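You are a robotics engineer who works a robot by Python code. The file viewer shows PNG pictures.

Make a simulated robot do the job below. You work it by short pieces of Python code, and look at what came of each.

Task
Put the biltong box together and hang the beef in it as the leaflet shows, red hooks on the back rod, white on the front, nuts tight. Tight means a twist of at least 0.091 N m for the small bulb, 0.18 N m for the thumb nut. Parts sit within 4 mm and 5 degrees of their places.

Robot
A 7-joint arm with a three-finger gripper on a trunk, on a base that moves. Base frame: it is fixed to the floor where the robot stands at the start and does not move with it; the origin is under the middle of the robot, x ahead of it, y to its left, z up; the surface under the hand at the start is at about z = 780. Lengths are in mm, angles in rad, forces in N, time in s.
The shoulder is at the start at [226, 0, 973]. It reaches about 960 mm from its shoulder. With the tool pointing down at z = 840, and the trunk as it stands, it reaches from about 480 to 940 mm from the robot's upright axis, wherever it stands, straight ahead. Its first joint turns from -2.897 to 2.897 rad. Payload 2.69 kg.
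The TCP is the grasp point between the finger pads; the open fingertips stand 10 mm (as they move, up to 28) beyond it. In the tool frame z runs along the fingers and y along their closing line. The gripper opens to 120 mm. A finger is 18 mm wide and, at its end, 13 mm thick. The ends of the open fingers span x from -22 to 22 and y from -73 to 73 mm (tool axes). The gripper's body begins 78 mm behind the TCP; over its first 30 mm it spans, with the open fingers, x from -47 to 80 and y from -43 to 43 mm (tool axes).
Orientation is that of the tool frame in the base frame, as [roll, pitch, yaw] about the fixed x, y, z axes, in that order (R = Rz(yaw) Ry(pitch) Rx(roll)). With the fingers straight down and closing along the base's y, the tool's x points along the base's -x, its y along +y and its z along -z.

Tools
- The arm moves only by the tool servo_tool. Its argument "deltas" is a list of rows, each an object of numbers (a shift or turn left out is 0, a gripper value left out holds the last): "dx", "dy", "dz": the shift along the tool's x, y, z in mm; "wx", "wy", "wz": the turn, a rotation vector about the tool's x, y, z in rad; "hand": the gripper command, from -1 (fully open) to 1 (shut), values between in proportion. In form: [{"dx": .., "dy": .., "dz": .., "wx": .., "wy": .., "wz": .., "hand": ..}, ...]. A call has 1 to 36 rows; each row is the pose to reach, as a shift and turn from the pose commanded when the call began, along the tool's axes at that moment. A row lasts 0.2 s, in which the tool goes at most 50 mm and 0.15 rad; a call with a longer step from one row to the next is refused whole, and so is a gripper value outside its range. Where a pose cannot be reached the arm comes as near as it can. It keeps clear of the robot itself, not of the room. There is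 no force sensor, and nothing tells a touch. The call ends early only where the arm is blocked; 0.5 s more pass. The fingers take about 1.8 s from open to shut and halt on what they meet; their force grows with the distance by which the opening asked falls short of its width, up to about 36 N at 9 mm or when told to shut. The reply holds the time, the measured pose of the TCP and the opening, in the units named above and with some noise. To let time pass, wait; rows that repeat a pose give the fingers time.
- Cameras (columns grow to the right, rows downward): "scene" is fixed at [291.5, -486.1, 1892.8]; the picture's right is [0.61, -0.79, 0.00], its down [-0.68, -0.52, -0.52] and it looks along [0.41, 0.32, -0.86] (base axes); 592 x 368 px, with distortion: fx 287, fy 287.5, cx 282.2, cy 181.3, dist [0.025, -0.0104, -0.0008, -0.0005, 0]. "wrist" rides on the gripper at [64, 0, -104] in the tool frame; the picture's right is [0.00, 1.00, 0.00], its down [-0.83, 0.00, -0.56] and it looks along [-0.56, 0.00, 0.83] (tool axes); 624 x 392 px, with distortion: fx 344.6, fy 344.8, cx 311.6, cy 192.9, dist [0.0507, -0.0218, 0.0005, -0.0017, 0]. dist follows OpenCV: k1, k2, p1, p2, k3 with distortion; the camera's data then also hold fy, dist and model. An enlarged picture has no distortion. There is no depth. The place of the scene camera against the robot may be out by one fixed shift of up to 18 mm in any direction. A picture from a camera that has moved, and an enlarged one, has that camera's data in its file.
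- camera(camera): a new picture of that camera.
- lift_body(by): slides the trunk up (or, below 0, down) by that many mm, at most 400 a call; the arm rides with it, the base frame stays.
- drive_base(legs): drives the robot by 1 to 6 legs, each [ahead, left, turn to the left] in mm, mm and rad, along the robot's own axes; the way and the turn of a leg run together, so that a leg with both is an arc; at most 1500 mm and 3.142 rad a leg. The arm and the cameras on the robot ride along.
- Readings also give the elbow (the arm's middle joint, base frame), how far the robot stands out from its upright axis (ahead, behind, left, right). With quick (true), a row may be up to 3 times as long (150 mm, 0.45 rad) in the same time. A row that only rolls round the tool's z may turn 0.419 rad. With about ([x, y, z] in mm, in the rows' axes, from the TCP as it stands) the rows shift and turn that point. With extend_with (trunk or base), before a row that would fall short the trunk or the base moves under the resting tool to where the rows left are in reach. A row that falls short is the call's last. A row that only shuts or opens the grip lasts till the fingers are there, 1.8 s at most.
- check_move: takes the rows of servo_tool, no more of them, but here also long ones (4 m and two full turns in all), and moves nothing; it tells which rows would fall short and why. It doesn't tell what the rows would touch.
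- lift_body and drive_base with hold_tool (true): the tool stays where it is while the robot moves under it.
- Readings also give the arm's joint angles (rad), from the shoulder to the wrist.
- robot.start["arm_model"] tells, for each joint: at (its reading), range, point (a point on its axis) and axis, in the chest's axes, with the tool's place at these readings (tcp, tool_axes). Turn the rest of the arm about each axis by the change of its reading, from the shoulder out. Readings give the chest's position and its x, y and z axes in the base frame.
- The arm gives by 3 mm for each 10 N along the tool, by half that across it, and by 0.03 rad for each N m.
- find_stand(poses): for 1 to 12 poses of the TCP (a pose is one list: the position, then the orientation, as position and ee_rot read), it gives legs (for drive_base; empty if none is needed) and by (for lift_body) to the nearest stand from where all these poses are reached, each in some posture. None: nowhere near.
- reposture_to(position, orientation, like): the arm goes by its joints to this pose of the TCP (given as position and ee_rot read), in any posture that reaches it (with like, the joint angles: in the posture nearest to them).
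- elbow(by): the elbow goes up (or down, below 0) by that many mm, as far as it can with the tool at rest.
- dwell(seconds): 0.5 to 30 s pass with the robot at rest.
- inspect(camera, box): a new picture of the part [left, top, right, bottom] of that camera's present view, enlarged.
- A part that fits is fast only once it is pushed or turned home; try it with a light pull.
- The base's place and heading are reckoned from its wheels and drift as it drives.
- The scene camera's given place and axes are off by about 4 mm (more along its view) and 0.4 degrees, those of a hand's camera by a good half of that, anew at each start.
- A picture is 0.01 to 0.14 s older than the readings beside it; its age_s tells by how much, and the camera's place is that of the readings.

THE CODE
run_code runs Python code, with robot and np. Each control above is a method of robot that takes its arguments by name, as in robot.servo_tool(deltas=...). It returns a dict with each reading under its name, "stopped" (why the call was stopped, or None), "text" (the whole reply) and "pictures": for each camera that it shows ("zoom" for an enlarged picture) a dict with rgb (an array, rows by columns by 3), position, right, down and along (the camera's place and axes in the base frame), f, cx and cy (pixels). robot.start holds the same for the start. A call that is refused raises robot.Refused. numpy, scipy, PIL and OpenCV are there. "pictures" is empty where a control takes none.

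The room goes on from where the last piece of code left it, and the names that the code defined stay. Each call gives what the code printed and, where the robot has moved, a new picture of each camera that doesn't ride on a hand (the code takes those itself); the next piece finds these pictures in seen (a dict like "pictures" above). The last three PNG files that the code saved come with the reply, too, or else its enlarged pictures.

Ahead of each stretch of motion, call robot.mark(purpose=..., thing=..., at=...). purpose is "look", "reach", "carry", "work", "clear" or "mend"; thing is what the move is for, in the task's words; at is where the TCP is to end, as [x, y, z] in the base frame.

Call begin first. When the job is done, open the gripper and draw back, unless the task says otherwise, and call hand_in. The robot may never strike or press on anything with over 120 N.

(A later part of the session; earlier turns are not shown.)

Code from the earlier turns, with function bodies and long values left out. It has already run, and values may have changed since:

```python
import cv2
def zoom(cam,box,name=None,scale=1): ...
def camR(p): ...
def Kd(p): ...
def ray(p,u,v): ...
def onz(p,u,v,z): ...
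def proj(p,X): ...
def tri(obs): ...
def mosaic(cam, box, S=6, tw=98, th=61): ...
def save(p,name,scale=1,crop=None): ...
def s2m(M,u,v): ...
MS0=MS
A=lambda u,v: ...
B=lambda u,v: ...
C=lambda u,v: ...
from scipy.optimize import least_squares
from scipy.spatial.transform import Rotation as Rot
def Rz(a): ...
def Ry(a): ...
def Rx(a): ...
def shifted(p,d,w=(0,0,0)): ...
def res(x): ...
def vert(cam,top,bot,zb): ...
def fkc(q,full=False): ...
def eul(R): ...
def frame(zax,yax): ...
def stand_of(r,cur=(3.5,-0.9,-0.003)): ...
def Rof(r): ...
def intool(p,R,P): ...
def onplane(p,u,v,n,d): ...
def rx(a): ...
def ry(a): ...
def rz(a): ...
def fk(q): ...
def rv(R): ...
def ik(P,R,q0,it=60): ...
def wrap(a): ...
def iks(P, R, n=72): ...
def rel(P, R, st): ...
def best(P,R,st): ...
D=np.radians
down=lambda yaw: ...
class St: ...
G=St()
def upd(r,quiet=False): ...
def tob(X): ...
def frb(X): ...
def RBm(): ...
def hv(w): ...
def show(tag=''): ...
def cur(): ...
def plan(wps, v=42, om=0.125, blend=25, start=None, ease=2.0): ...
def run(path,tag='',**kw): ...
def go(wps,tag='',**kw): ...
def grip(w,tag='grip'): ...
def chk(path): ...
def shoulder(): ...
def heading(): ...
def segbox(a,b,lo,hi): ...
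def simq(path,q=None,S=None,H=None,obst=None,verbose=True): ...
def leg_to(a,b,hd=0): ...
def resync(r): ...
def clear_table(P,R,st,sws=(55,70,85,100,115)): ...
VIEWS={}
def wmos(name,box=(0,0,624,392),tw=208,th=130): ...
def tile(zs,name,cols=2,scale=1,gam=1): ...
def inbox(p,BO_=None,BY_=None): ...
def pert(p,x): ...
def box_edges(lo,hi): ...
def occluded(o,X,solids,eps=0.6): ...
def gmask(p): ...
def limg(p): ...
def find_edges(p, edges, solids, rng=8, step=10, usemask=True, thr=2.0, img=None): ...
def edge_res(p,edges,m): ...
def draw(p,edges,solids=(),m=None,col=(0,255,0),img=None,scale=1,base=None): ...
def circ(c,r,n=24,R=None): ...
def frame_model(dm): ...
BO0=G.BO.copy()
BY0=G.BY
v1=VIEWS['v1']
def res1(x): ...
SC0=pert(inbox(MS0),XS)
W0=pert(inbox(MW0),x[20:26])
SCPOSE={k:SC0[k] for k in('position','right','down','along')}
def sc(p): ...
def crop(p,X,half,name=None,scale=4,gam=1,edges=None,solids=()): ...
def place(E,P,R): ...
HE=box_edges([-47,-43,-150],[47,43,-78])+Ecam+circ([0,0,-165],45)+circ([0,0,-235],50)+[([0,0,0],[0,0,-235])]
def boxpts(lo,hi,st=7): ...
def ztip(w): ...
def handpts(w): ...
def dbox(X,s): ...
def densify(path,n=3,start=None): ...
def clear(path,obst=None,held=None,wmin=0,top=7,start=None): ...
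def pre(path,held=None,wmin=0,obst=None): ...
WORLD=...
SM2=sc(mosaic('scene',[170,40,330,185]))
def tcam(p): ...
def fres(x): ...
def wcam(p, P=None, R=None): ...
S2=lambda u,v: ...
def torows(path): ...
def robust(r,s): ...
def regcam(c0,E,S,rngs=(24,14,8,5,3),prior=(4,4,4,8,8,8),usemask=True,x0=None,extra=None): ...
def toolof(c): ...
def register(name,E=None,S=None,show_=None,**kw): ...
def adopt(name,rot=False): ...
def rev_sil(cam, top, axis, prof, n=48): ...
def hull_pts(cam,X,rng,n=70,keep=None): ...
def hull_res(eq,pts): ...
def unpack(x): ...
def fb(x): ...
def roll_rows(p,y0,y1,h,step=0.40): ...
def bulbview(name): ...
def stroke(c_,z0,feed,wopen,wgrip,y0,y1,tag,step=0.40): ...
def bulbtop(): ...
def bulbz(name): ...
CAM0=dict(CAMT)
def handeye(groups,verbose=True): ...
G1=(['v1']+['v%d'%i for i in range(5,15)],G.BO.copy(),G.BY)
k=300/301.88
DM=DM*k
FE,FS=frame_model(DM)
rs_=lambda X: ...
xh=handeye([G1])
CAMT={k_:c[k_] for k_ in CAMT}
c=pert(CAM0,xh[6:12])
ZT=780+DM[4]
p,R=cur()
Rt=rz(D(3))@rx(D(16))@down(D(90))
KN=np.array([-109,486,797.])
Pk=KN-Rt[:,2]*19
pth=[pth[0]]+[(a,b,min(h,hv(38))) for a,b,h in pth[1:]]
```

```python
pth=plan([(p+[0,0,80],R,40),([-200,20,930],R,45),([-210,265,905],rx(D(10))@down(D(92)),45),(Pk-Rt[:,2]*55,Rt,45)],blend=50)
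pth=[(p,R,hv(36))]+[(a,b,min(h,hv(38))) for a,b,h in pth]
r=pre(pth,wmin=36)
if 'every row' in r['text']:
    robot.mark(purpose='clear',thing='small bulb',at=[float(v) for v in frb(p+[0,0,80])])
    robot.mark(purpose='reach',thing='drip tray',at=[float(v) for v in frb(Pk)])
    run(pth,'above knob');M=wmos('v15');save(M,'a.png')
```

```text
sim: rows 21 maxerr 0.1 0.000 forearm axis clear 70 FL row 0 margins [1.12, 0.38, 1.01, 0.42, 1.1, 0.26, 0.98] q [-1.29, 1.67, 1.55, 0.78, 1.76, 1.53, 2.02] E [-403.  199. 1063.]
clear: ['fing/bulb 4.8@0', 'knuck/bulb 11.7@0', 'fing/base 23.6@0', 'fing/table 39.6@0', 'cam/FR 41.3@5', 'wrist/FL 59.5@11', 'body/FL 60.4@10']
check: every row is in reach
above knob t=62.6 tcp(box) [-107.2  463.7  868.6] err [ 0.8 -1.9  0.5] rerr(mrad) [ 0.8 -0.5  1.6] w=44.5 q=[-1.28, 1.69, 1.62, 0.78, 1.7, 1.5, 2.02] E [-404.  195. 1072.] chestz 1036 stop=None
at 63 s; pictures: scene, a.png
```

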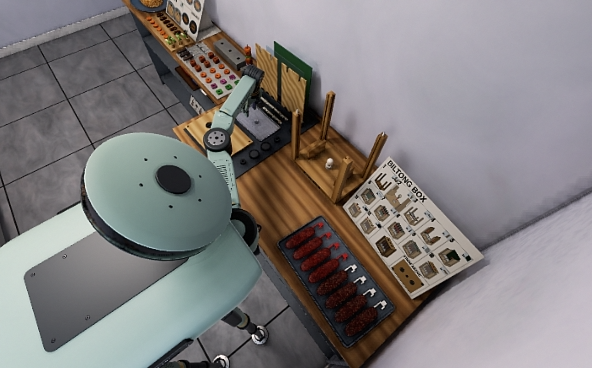

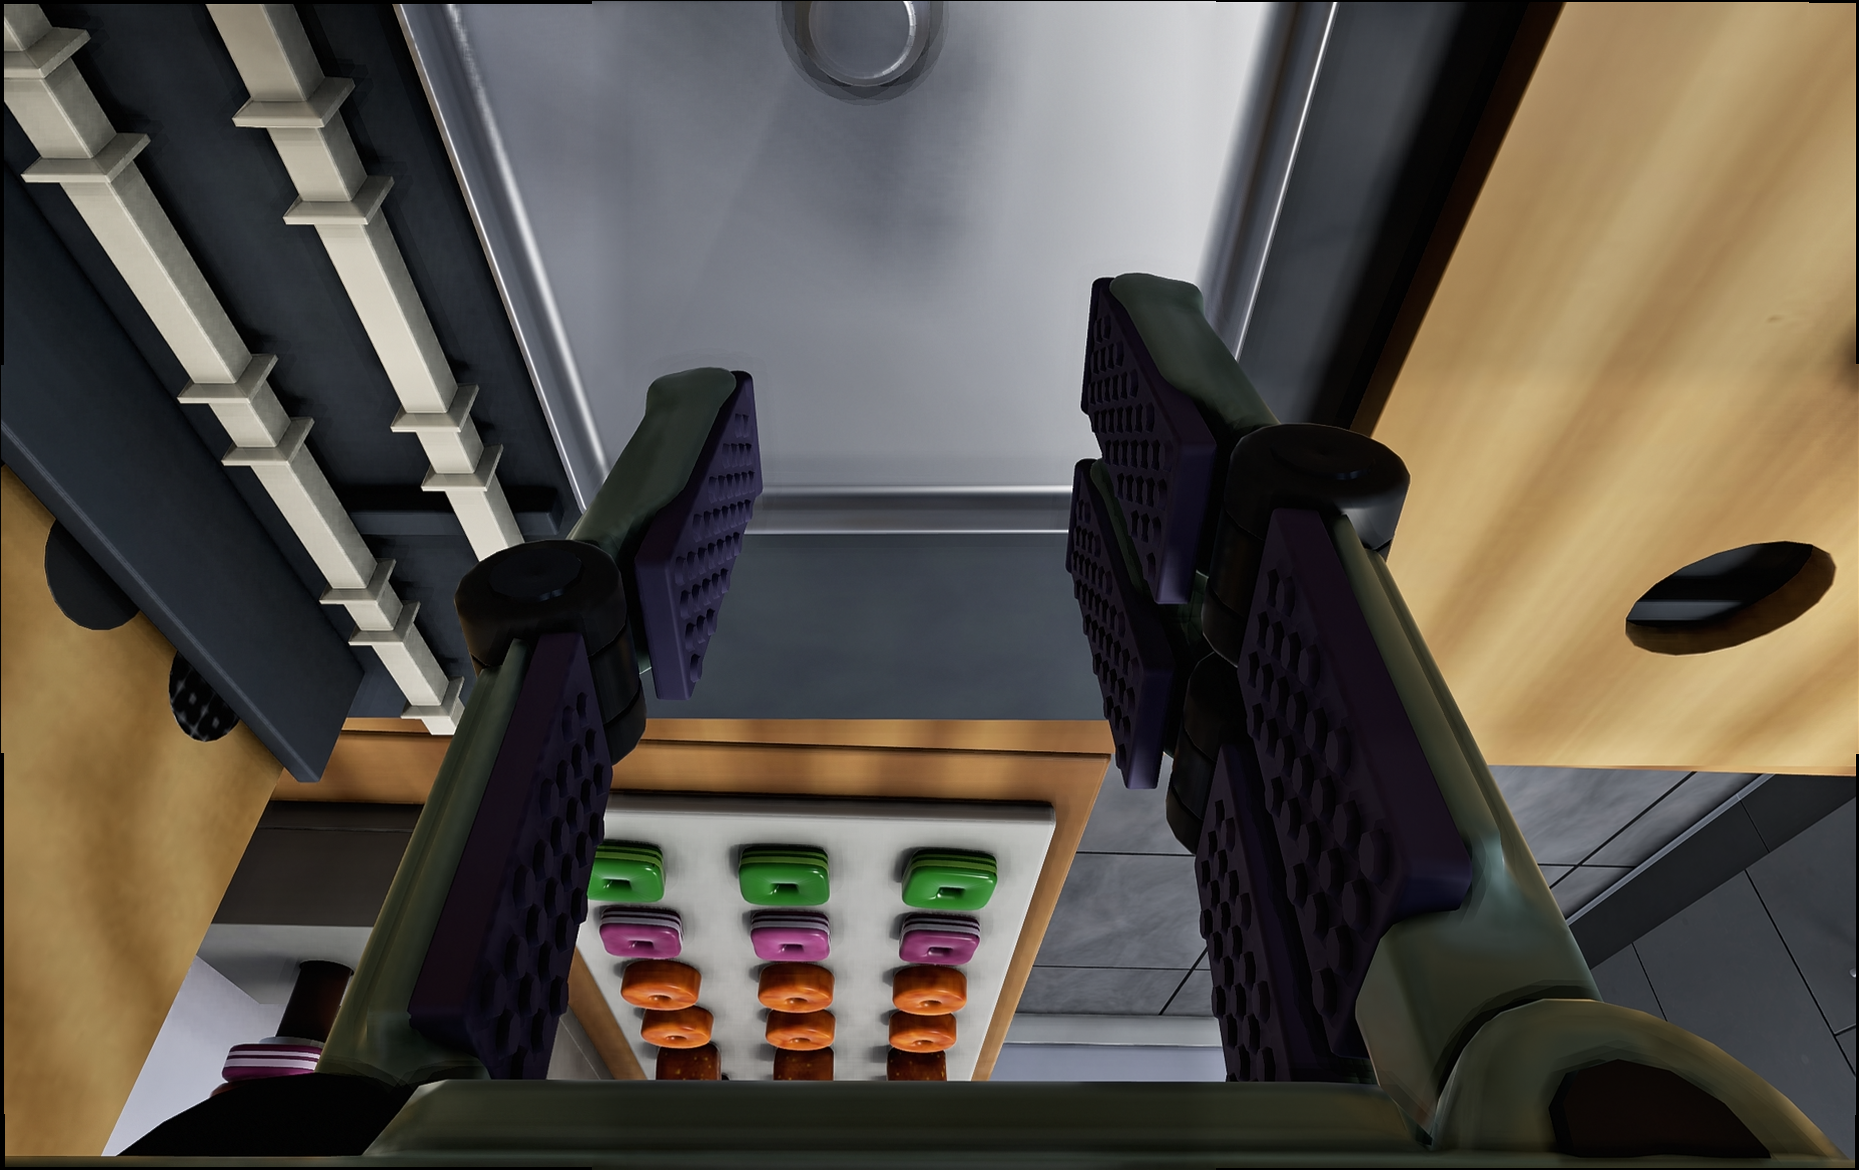

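```python
w15=wcam(VIEWS['v15']);print(w15['position'],inbox(VIEWS['v15'])['position'],w15['along'],inbox(VIEWS['v15'])['along'])
print(proj(w15,[-109,486,805]),onz(w15,862,28,805),onz(w15,900,533,796),onz(w15,900,719,783),onz(w15,1109,755,780))
SM3=sc(mosaic('scene',[205,60,310,160]))
c1=crop(SM3,[-108,485,860],(260,260),'a.png',2.5,.8,place(HE,*cur())+circ([-109,486,805],9))
```

```text
[-103.5  375.8  949.8] [-101.3  374.5  950.3] [-0.   0.8 -0.6] [-0.   0.8 -0.6]
[[920.7 343.2]] [-98.4 435.2 805. ] [-107.7  543.9  796. ] [-111.4  639.8  783. ] [-178.7  661.6  780. ]
at 63 s; pictures: a.png
```

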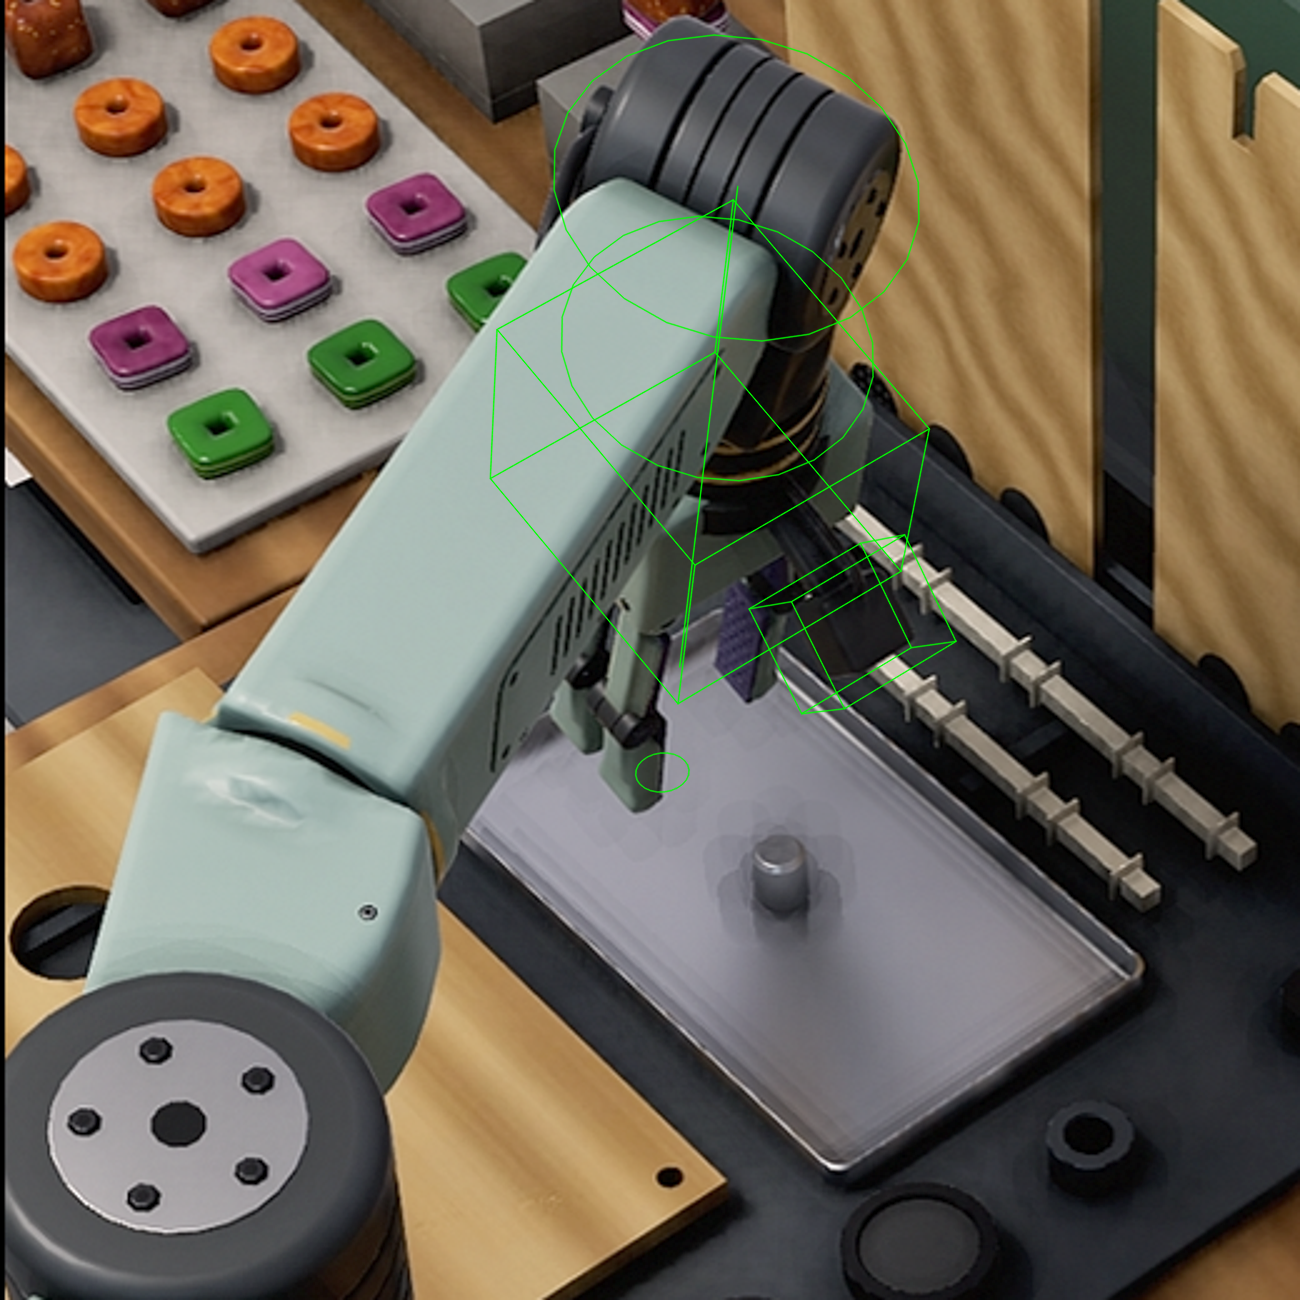

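```python
X,e=tri([(c1,778,853),(w15,862,27)]);print(X,e)
def tray_model(x):
    a,b,yw,L,Wd,zr,zk=x;R=rz(yw);c=np.array([a,b,0]);f=lambda u,v,z:c+R@[u,v,z];l=L/2;w=Wd/2
    E=[(f(s*w,-l+10,zr),f(s*w,l-10,zr)) for s in(-1,1)]+[(f(-w+10,s*l,zr),f(w-10,s*l,zr)) for s in(-1,1)]
    return E+circ([a,b,zk],7.3,10)
def fitmodel(fn,x0,sg,cams,rngs=(16,8,4),solids=(),thr=2.0,sf=None,verbose=True):
    x0=np.array(x0,float);x=x0.copy();sg=np.array(sg,float)
    for rng in rngs:
        E=fn(x);S_=list(solids)+(sf(x) if sf else []);ms=[find_edges(c,E,S_,rng,thr=thr,usemask=c.get('mask',True)) for c in cams]
        def f(x):
            E=fn(x);return np.concatenate([robust(edge_res(c,E,m),max(rng/4,.7)) for c,m in zip(cams,ms)]+[(x-x0)/sg*1.5])
        so=least_squares(f,x,x_scale=sg);x=so.x
    sd=np.sqrt(np.diag(np.linalg.inv(so.jac.T@so.jac)))*1.5
    if verbose: print('fit',[len(m) for m in ms],[round(float(np.median(np.abs(edge_res(c,fn(x),m)))),2) if len(m) else None for c,m in zip(cams,ms)],np.round(x,3).tolist(),'sd',np.round(sd,3).tolist())
    return x,ms
xt_,ms=fitmodel(tray_model,[X[0],X[1],D(3),226,128,794,X[2]],[5,5,.05,6,6,4,3],[w15,SM3])
tile([draw(w15,tray_model(xt_),m=ms[0])[:700,300:1500],draw(SM3,tray_model(xt_),m=ms[1],scale=2)[500:1200,200:1400]],'a.png',1)
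MSn=sc(mosaic('scene',[180,30,400,350]))
d=np.abs(cv2.GaussianBlur(MSn['rgb'],(0,0),1).astype(int)-cv2.GaussianBlur(MS0['rgb'],(0,0),1)).max(2)
save(np.hstack([MSn['rgb'],np.repeat((d*3).clip(0,255).astype(np.uint8)[...,None],3,2)]),'b.png',.5)
```

```text
[-97.6 436.  800.9] [0.9838935074657221, 0.9838935074659098]
fit [104, 77] [0.21, 0.86] [-98.269, 435.218, 0.065, 228.469, 133.021, 791.228, 804.186] sd [0.054, 0.304, 0.001, 0.45, 0.278, 0.325, 0.649]
at 63 s; pictures: a.png, b.png
```

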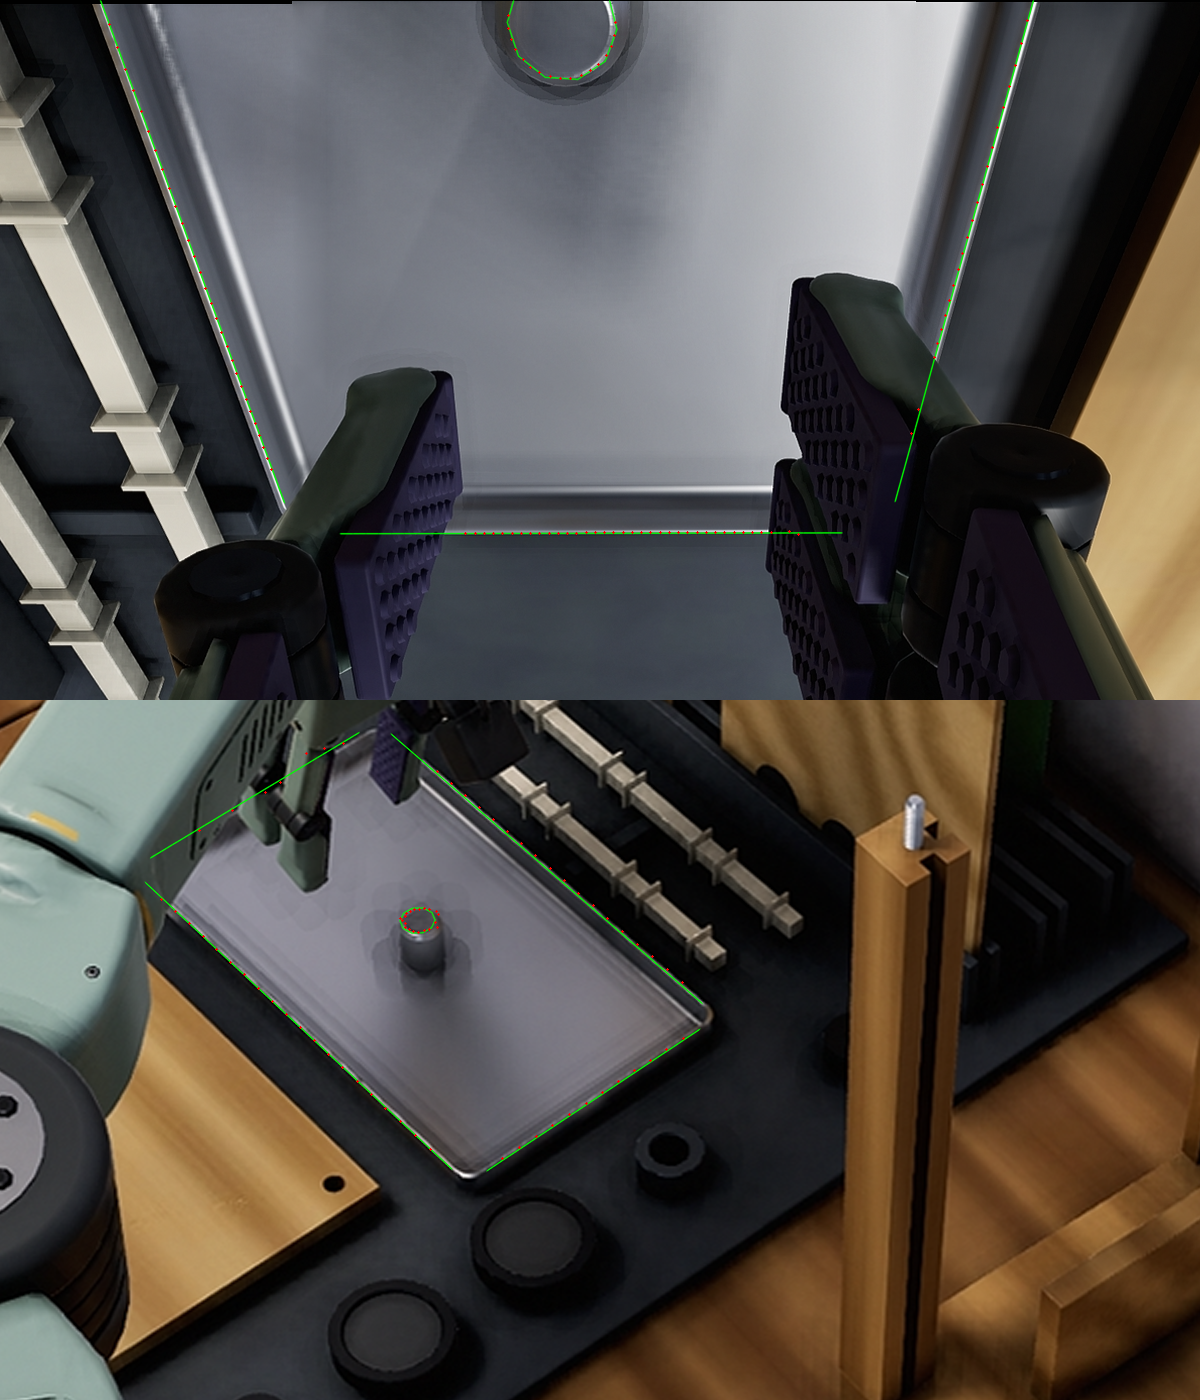

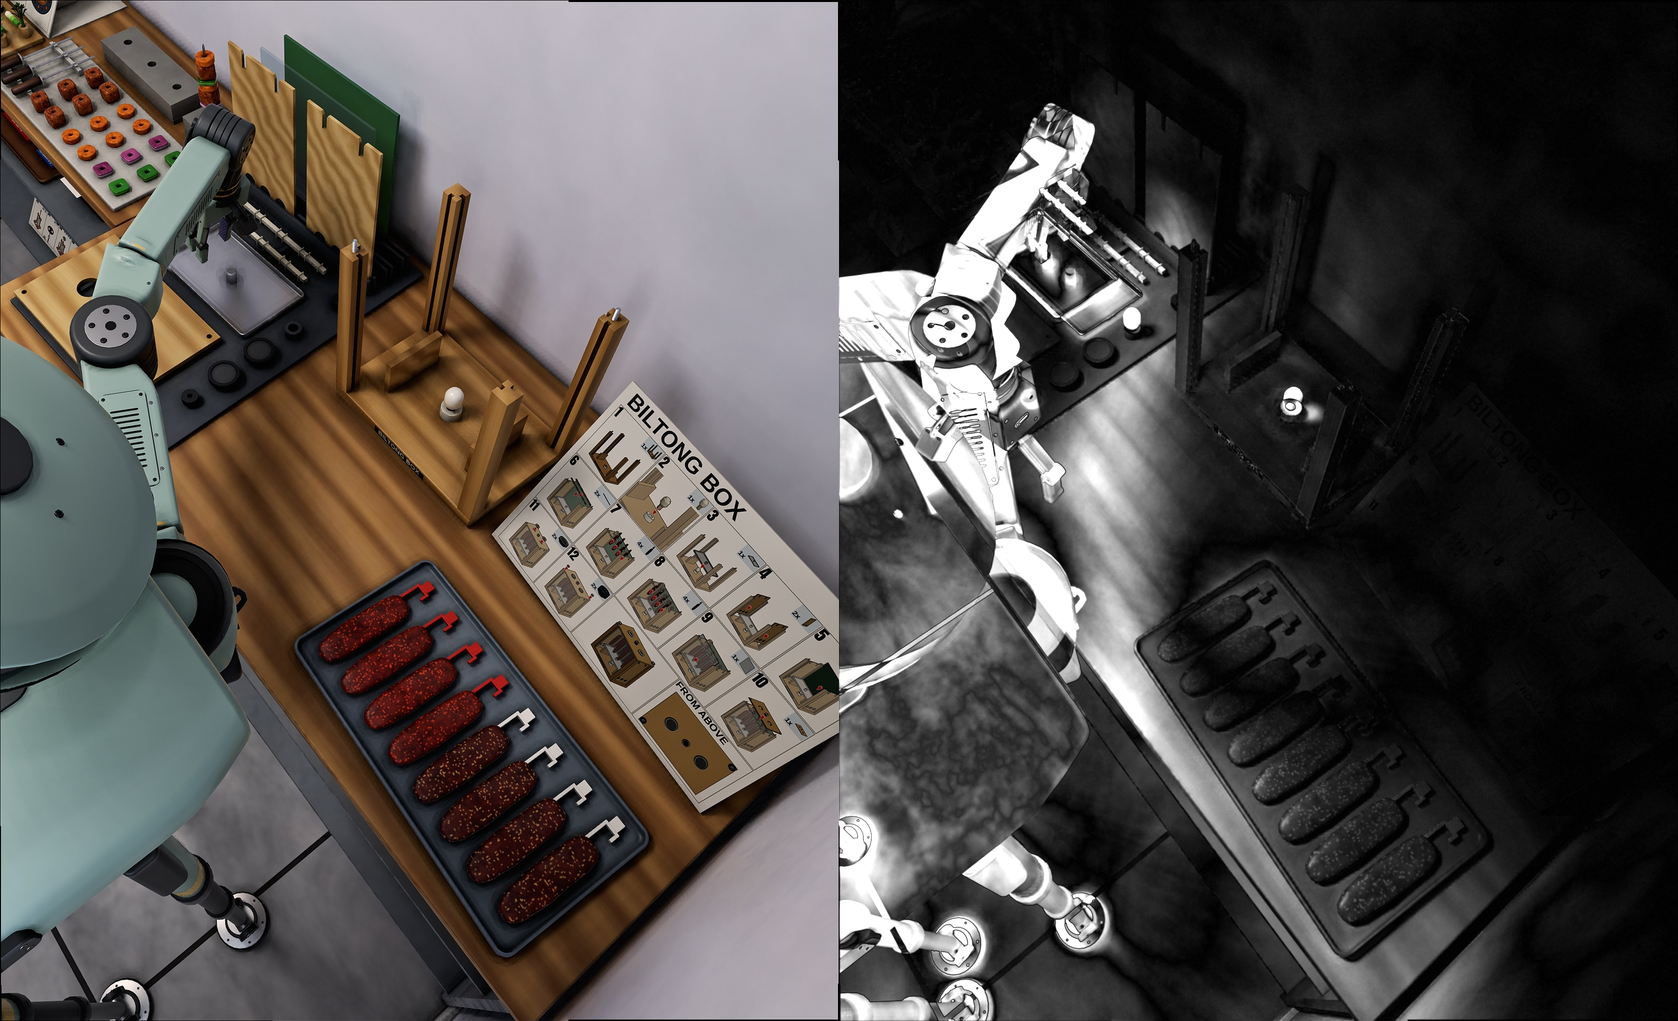

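```python
Rt=rz(xt_[2])@rx(D(10))@down(D(90))
KN=np.array([xt_[0],xt_[1],797.5]);Pk=KN-Rt[:,2]*21
robot.mark(purpose='reach',thing='drip tray',at=[float(v) for v in frb(Pk)])
pth=plan([(Pk+[0,0,32],Rt,38),(Pk,Rt,32)],v=28,blend=12);r=pre(pth)
if 'every row' in r['text']:
    run(pth,'at knob');M=wmos('v16');w16=wcam(M);x_,ms=fitmodel(tray_model,xt_,[5,5,.05,.3,.3,.3,.3],[w16]);save(draw(w16,tray_model(x_),m=ms[0]),'a.png',.7)
```

```text
sim: rows 5 maxerr 0.0 0.000 forearm axis clear 135 rack row 3 margins [1.58, 0.48, 0.95, 0.75, 1.17, 0.47, 0.99] q [-1.28, 1.62, 1.61, 0.82, 1.67, 1.51, 1.96] E [-402.  199. 1047.]
clear: ['fing/table 3.9@4', 'knuck/table 48.0@4']
check: every row is in reach
at knob t=64.6 tcp(box) [-98.1 430.3 818.6] err [-0.1 -1.3  0.4] rerr(mrad) [ 4.6 -1.3 -1.8] w=31.7 q=[-1.29, 1.62, 1.62, 0.84, 1.67, 1.5, 1.96] E [-405.  202. 1049.] chestz 1036 stop=None
fit [145] [0.45] [-97.906, 433.841, 0.071, 228.245, 133.52, 791.04, 804.451] sd [0.036, 0.209, 0.001, 0.283, 0.16, 0.135, 0.251]
at 65 s; pictures: scene, a.png
```

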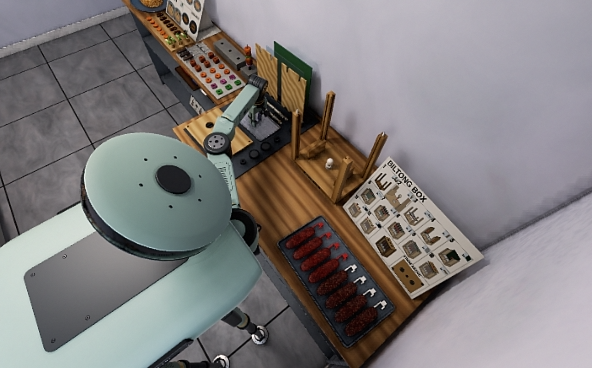

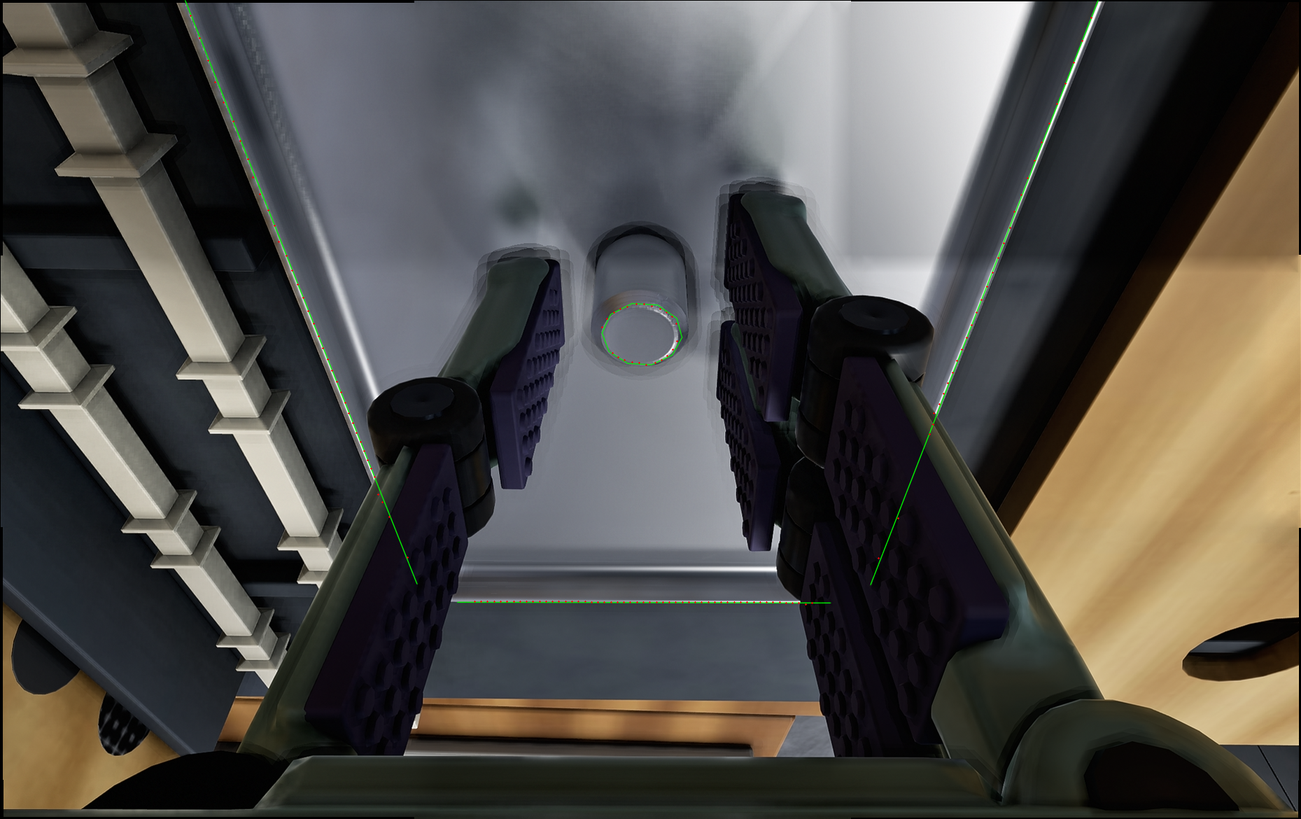

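```python
p,R=cur();p=p+[0.3,-1,0]
run([(p,R,hv(24)),(p,R,hv(9))]+[(p,R,hv(9))]*2,'close')
TRAYp=R.T@(np.array([x_[0],x_[1],783.])-p);TRAYR=R.T@rz(x_[2])
held=(boxpts([-67,-115,0],[67,115,9],12)@TRAYR.T)+TRAYp
Rp=TRAYR.T;Pp=np.array([0,0,780+DM[13]])-Rp@TRAYp;print(Pp)
robot.mark(purpose='carry',thing='drip tray',at=[float(v) for v in frb(Pp)])
pth=plan([(p+[-5,0,70],R),([-205,290,Pp[2]+14],Rp),([-205,Pp[1],Pp[2]+16],Rp),([-185,Pp[1],Pp[2]+16],Rp)],blend=45,v=38)
r=pre(pth,held=held,wmin=18)
if 'every row' in r['text'] and 14<G.w<20:
    run(pth,'front');M=wmos('v17');c=register('v17',show_='a.png')
```

```text
close t=66.5 tcp(box) [-97.3 430.7 818.5] err [0.4 0.1 0.3] rerr(mrad) [ 4.6 -1.3 -1.8] w=17.6 q=[-1.29, 1.62, 1.62, 0.84, 1.67, 1.5, 1.95] E [-406.  201. 1049.] chestz 1036 stop=None
[ -0.1  -3.3 899.8]
sim: rows 17 maxerr 0.1 0.000 forearm axis clear 114 FL row 10 margins [1.11, 0.27, 0.95, 0.31, 1.2, 0.33, 1.03] q [-1.43, 1.89, 1.37, 2.22, 1.32, 1.66, 0.76] E [-456.  196. 1150.]
clear: ['held/table 3.1@0', 'fing/table 6.9@0', 'held/FR 20.2@16', 'held/FL 20.2@16', 'knuck/table 51.0@0', 'wrist/FL 58.3@10', 'body/FL 61.9@11']
check: every row is in reach
front t=70.4 tcp(box) [-184.6   -2.9  915.8] err [ 0.4  0.4 -0. ] rerr(mrad) [ 1.5 -0.6  1.9] w=17.9 q=[-1.43, 1.87, 1.37, 2.22, 1.33, 1.67, 0.75] E [-455.  196. 1146.] chestz 1037 stop=None
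reg n=212 med=0.36 in=0.74 x=[-0.6 -1.1  1.2  0.7  0.4 -0.3] sd=[0.6 0.6 0.6 1.9 2.  2.3]
 true tool [-185.6   -4.3  917. ] true-cmd [-0.6 -1.   1.2] [ 0.7  0.4 -0.3] true-meas [-1.  -1.4  1.2] [-0.7  1.  -2.2]
at 70 s; pictures: scene, a.png
```

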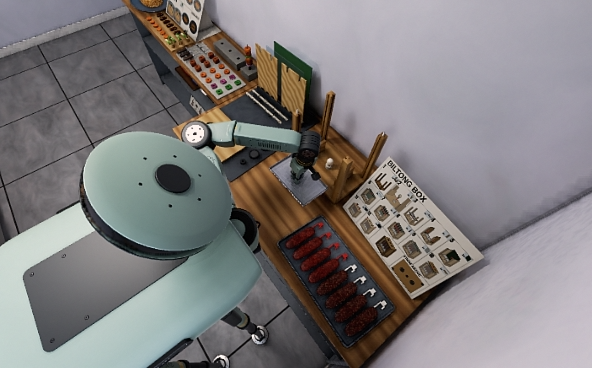

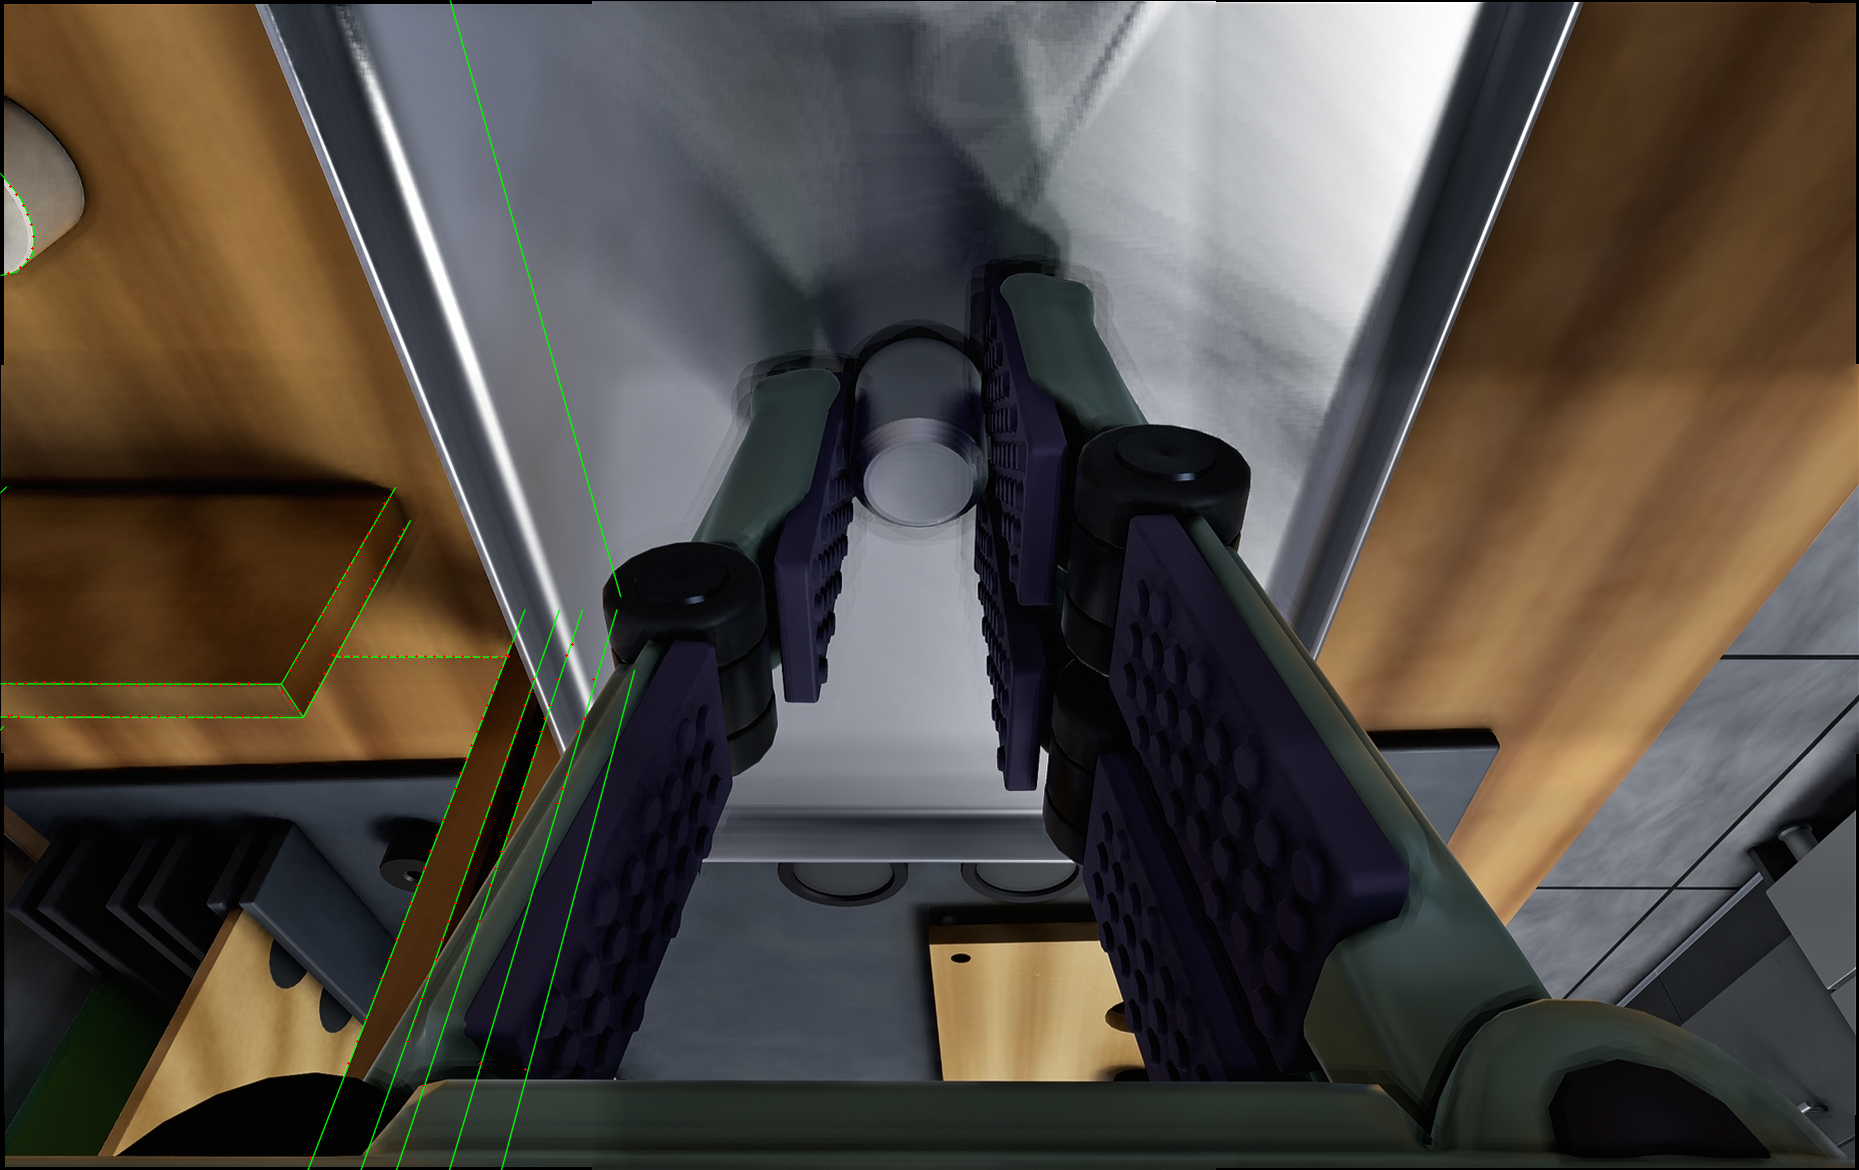

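```python
def pose6(x): return np.array(x[:3]),Rot.from_rotvec(np.array(x[3:6])/1000).as_matrix()
TR_E=tray_model([0,0,0,228.4,133.3,791.1-783,804.3-783])
tf=lambda x:place(TR_E,*pose6(x))
Ms=sc(mosaic('scene',[265,145,335,210]))
x0=np.r_[cur()[0]+cur()[1]@TRAYp,0,0,0]
xt6,ms=fitmodel(tf,x0,[3,3,3,30,30,30],[VIEWS['v17']['cam'],Ms],rngs=(10,6,3))
print(x0)
save(draw(Ms,tf(xt6),m=ms[1],scale=2),'a.png')
```

```text
fit [129, 73] [0.35, 0.72] [-185.568, -1.041, 881.99, -3.337, 7.723, 1.226] sd [0.046, 0.108, 0.055, 0.727, 1.548, 0.833]
[-184.9   -0.   880.6    0.     0.     0. ]
at 70 s; pictures: a.png
```

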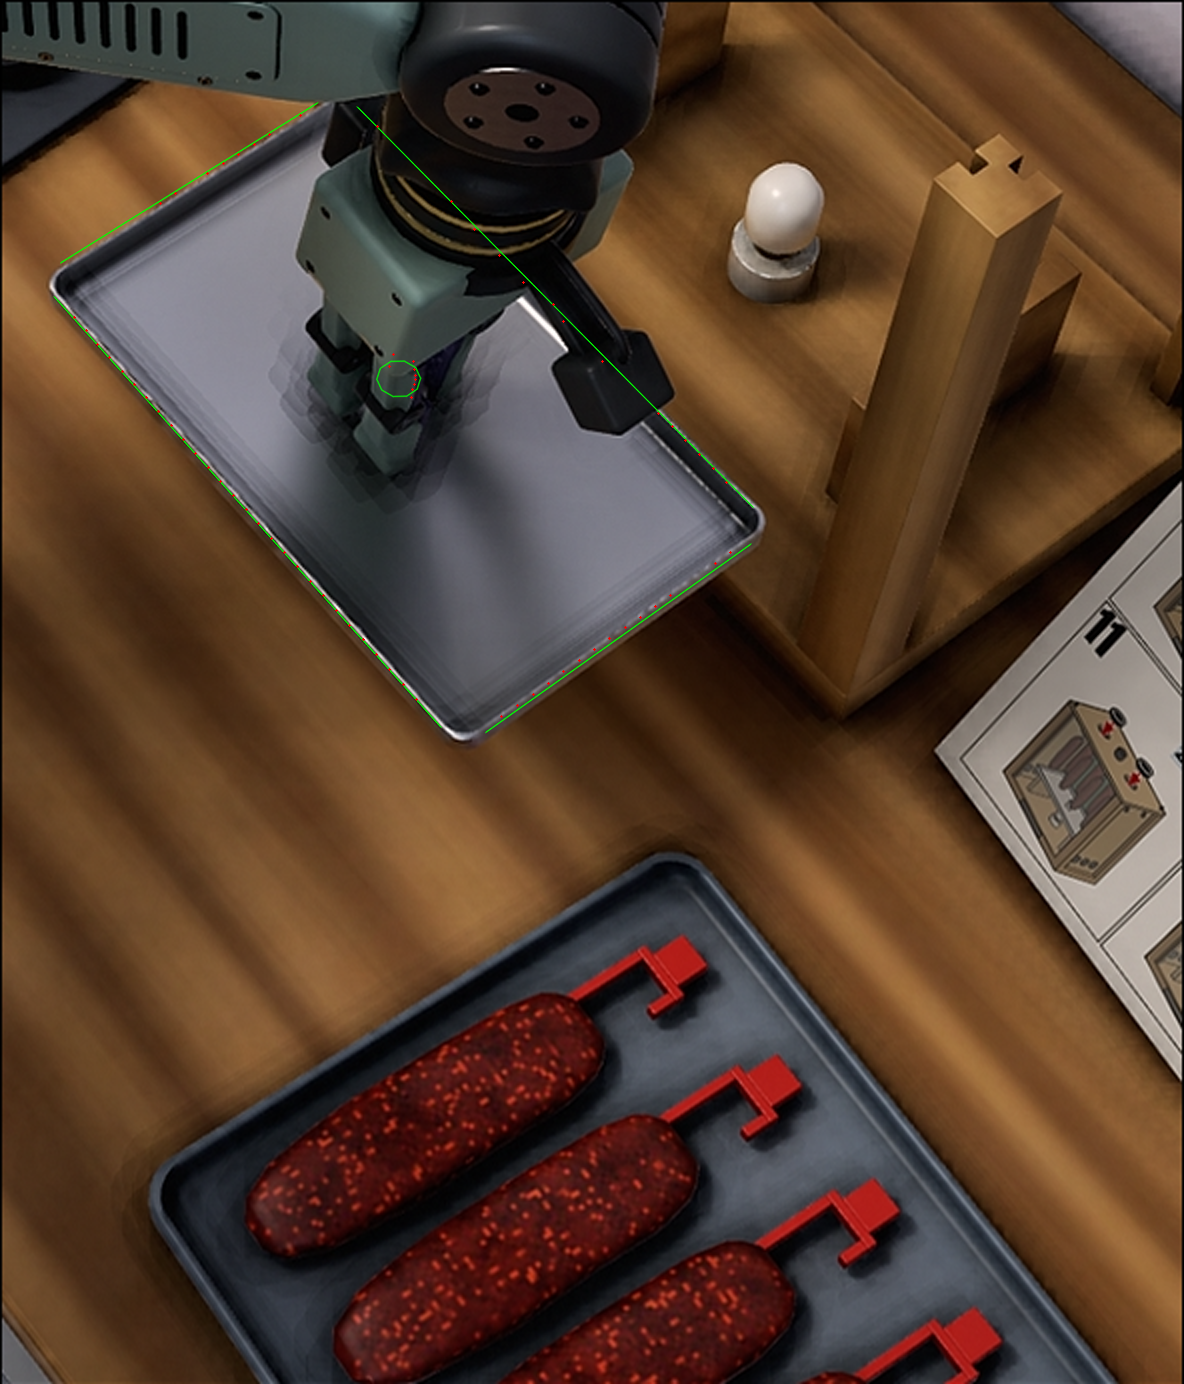

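```python
Pq=Pp+[0.3,0.8,-1.6]
pth=plan([(Pq+[0,0,17],Rp),(Pq,Rp)],blend=10,v=36)
pth=plan([(Pq+[-8,0,16],Rp),(Pq+[0,0,10],Rp)],blend=10,v=36);pth+=plan([(Pq,Rp)],v=6,start=(pth[-1][0],Rp),ease=1)
r=pre(pth,held=held,wmin=18)
if 'every row' in r['text']:
    run(pth,'set');M=wmos('v18');TS=[([-67,-114,864.6],[67,114,873])];c=register('v18',S=FS+TS,show_='a.png')
    Ms=sc(mosaic('scene',[290,125,370,205]))
    xt6,ms=fitmodel(tf,[0,0,864.6,0,0,0],[3,3,1,30,30,30],[c,Ms],rngs=(10,6,3),solids=FS)
    save(draw(Ms,tf(xt6),FS,m=ms[1],scale=2),'b.png',.8)
```

```text
sim: rows 11 maxerr 0.1 0.000 forearm axis clear 100 FL row 10 margins [1.45, 0.29, 0.99, 0.36, 1.41, 0.33, 2.02] q [-0.98, 1.83, 1.57, 1.59, 1.46, 1.66, 0.97] E [-315.  135. 1124.]
clear: ['held/supL -2.0@10', 'held/supR -2.0@10', 'held/bulb 5.0@10', 'held/FL 8.5@6', 'held/FR 9.4@1', 'fing/bulb 9.7@10', 'held/BL 10.9@9']
check: every row is in reach
set t=72.8 tcp(box) [  0.9  -2.4 901.1] err [0.6 0.1 2.9] rerr(mrad) [ 1.5 -0.6  1.9] w=17.9 q=[-0.98, 1.83, 1.57, 1.59, 1.45, 1.66, 0.97] E [-315.  132. 1128.] chestz 1037 stop=None
reg n=69 med=0.74 in=0.59 x=[-0.2  0.  -0.  -2.7 -1.3  0.2] sd=[1.6 0.7 4.  5.6 3.3 6.5]
 true tool [  0.2  -2.7 898. ] true-cmd [-0.  -0.2 -0.2] [-2.7 -1.3  0.2] true-meas [-0.7 -0.3 -3.1] [-4.2 -0.7 -1.7]
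fit [132, 33] [0.28, 1.37] [0.148, 0.386, 863.043, -2.53, 6.242, 2.011] sd [0.068, 0.097, 0.055, 0.68, 2.239, 0.846]
at 73 s; pictures: scene, a.png, b.png
```

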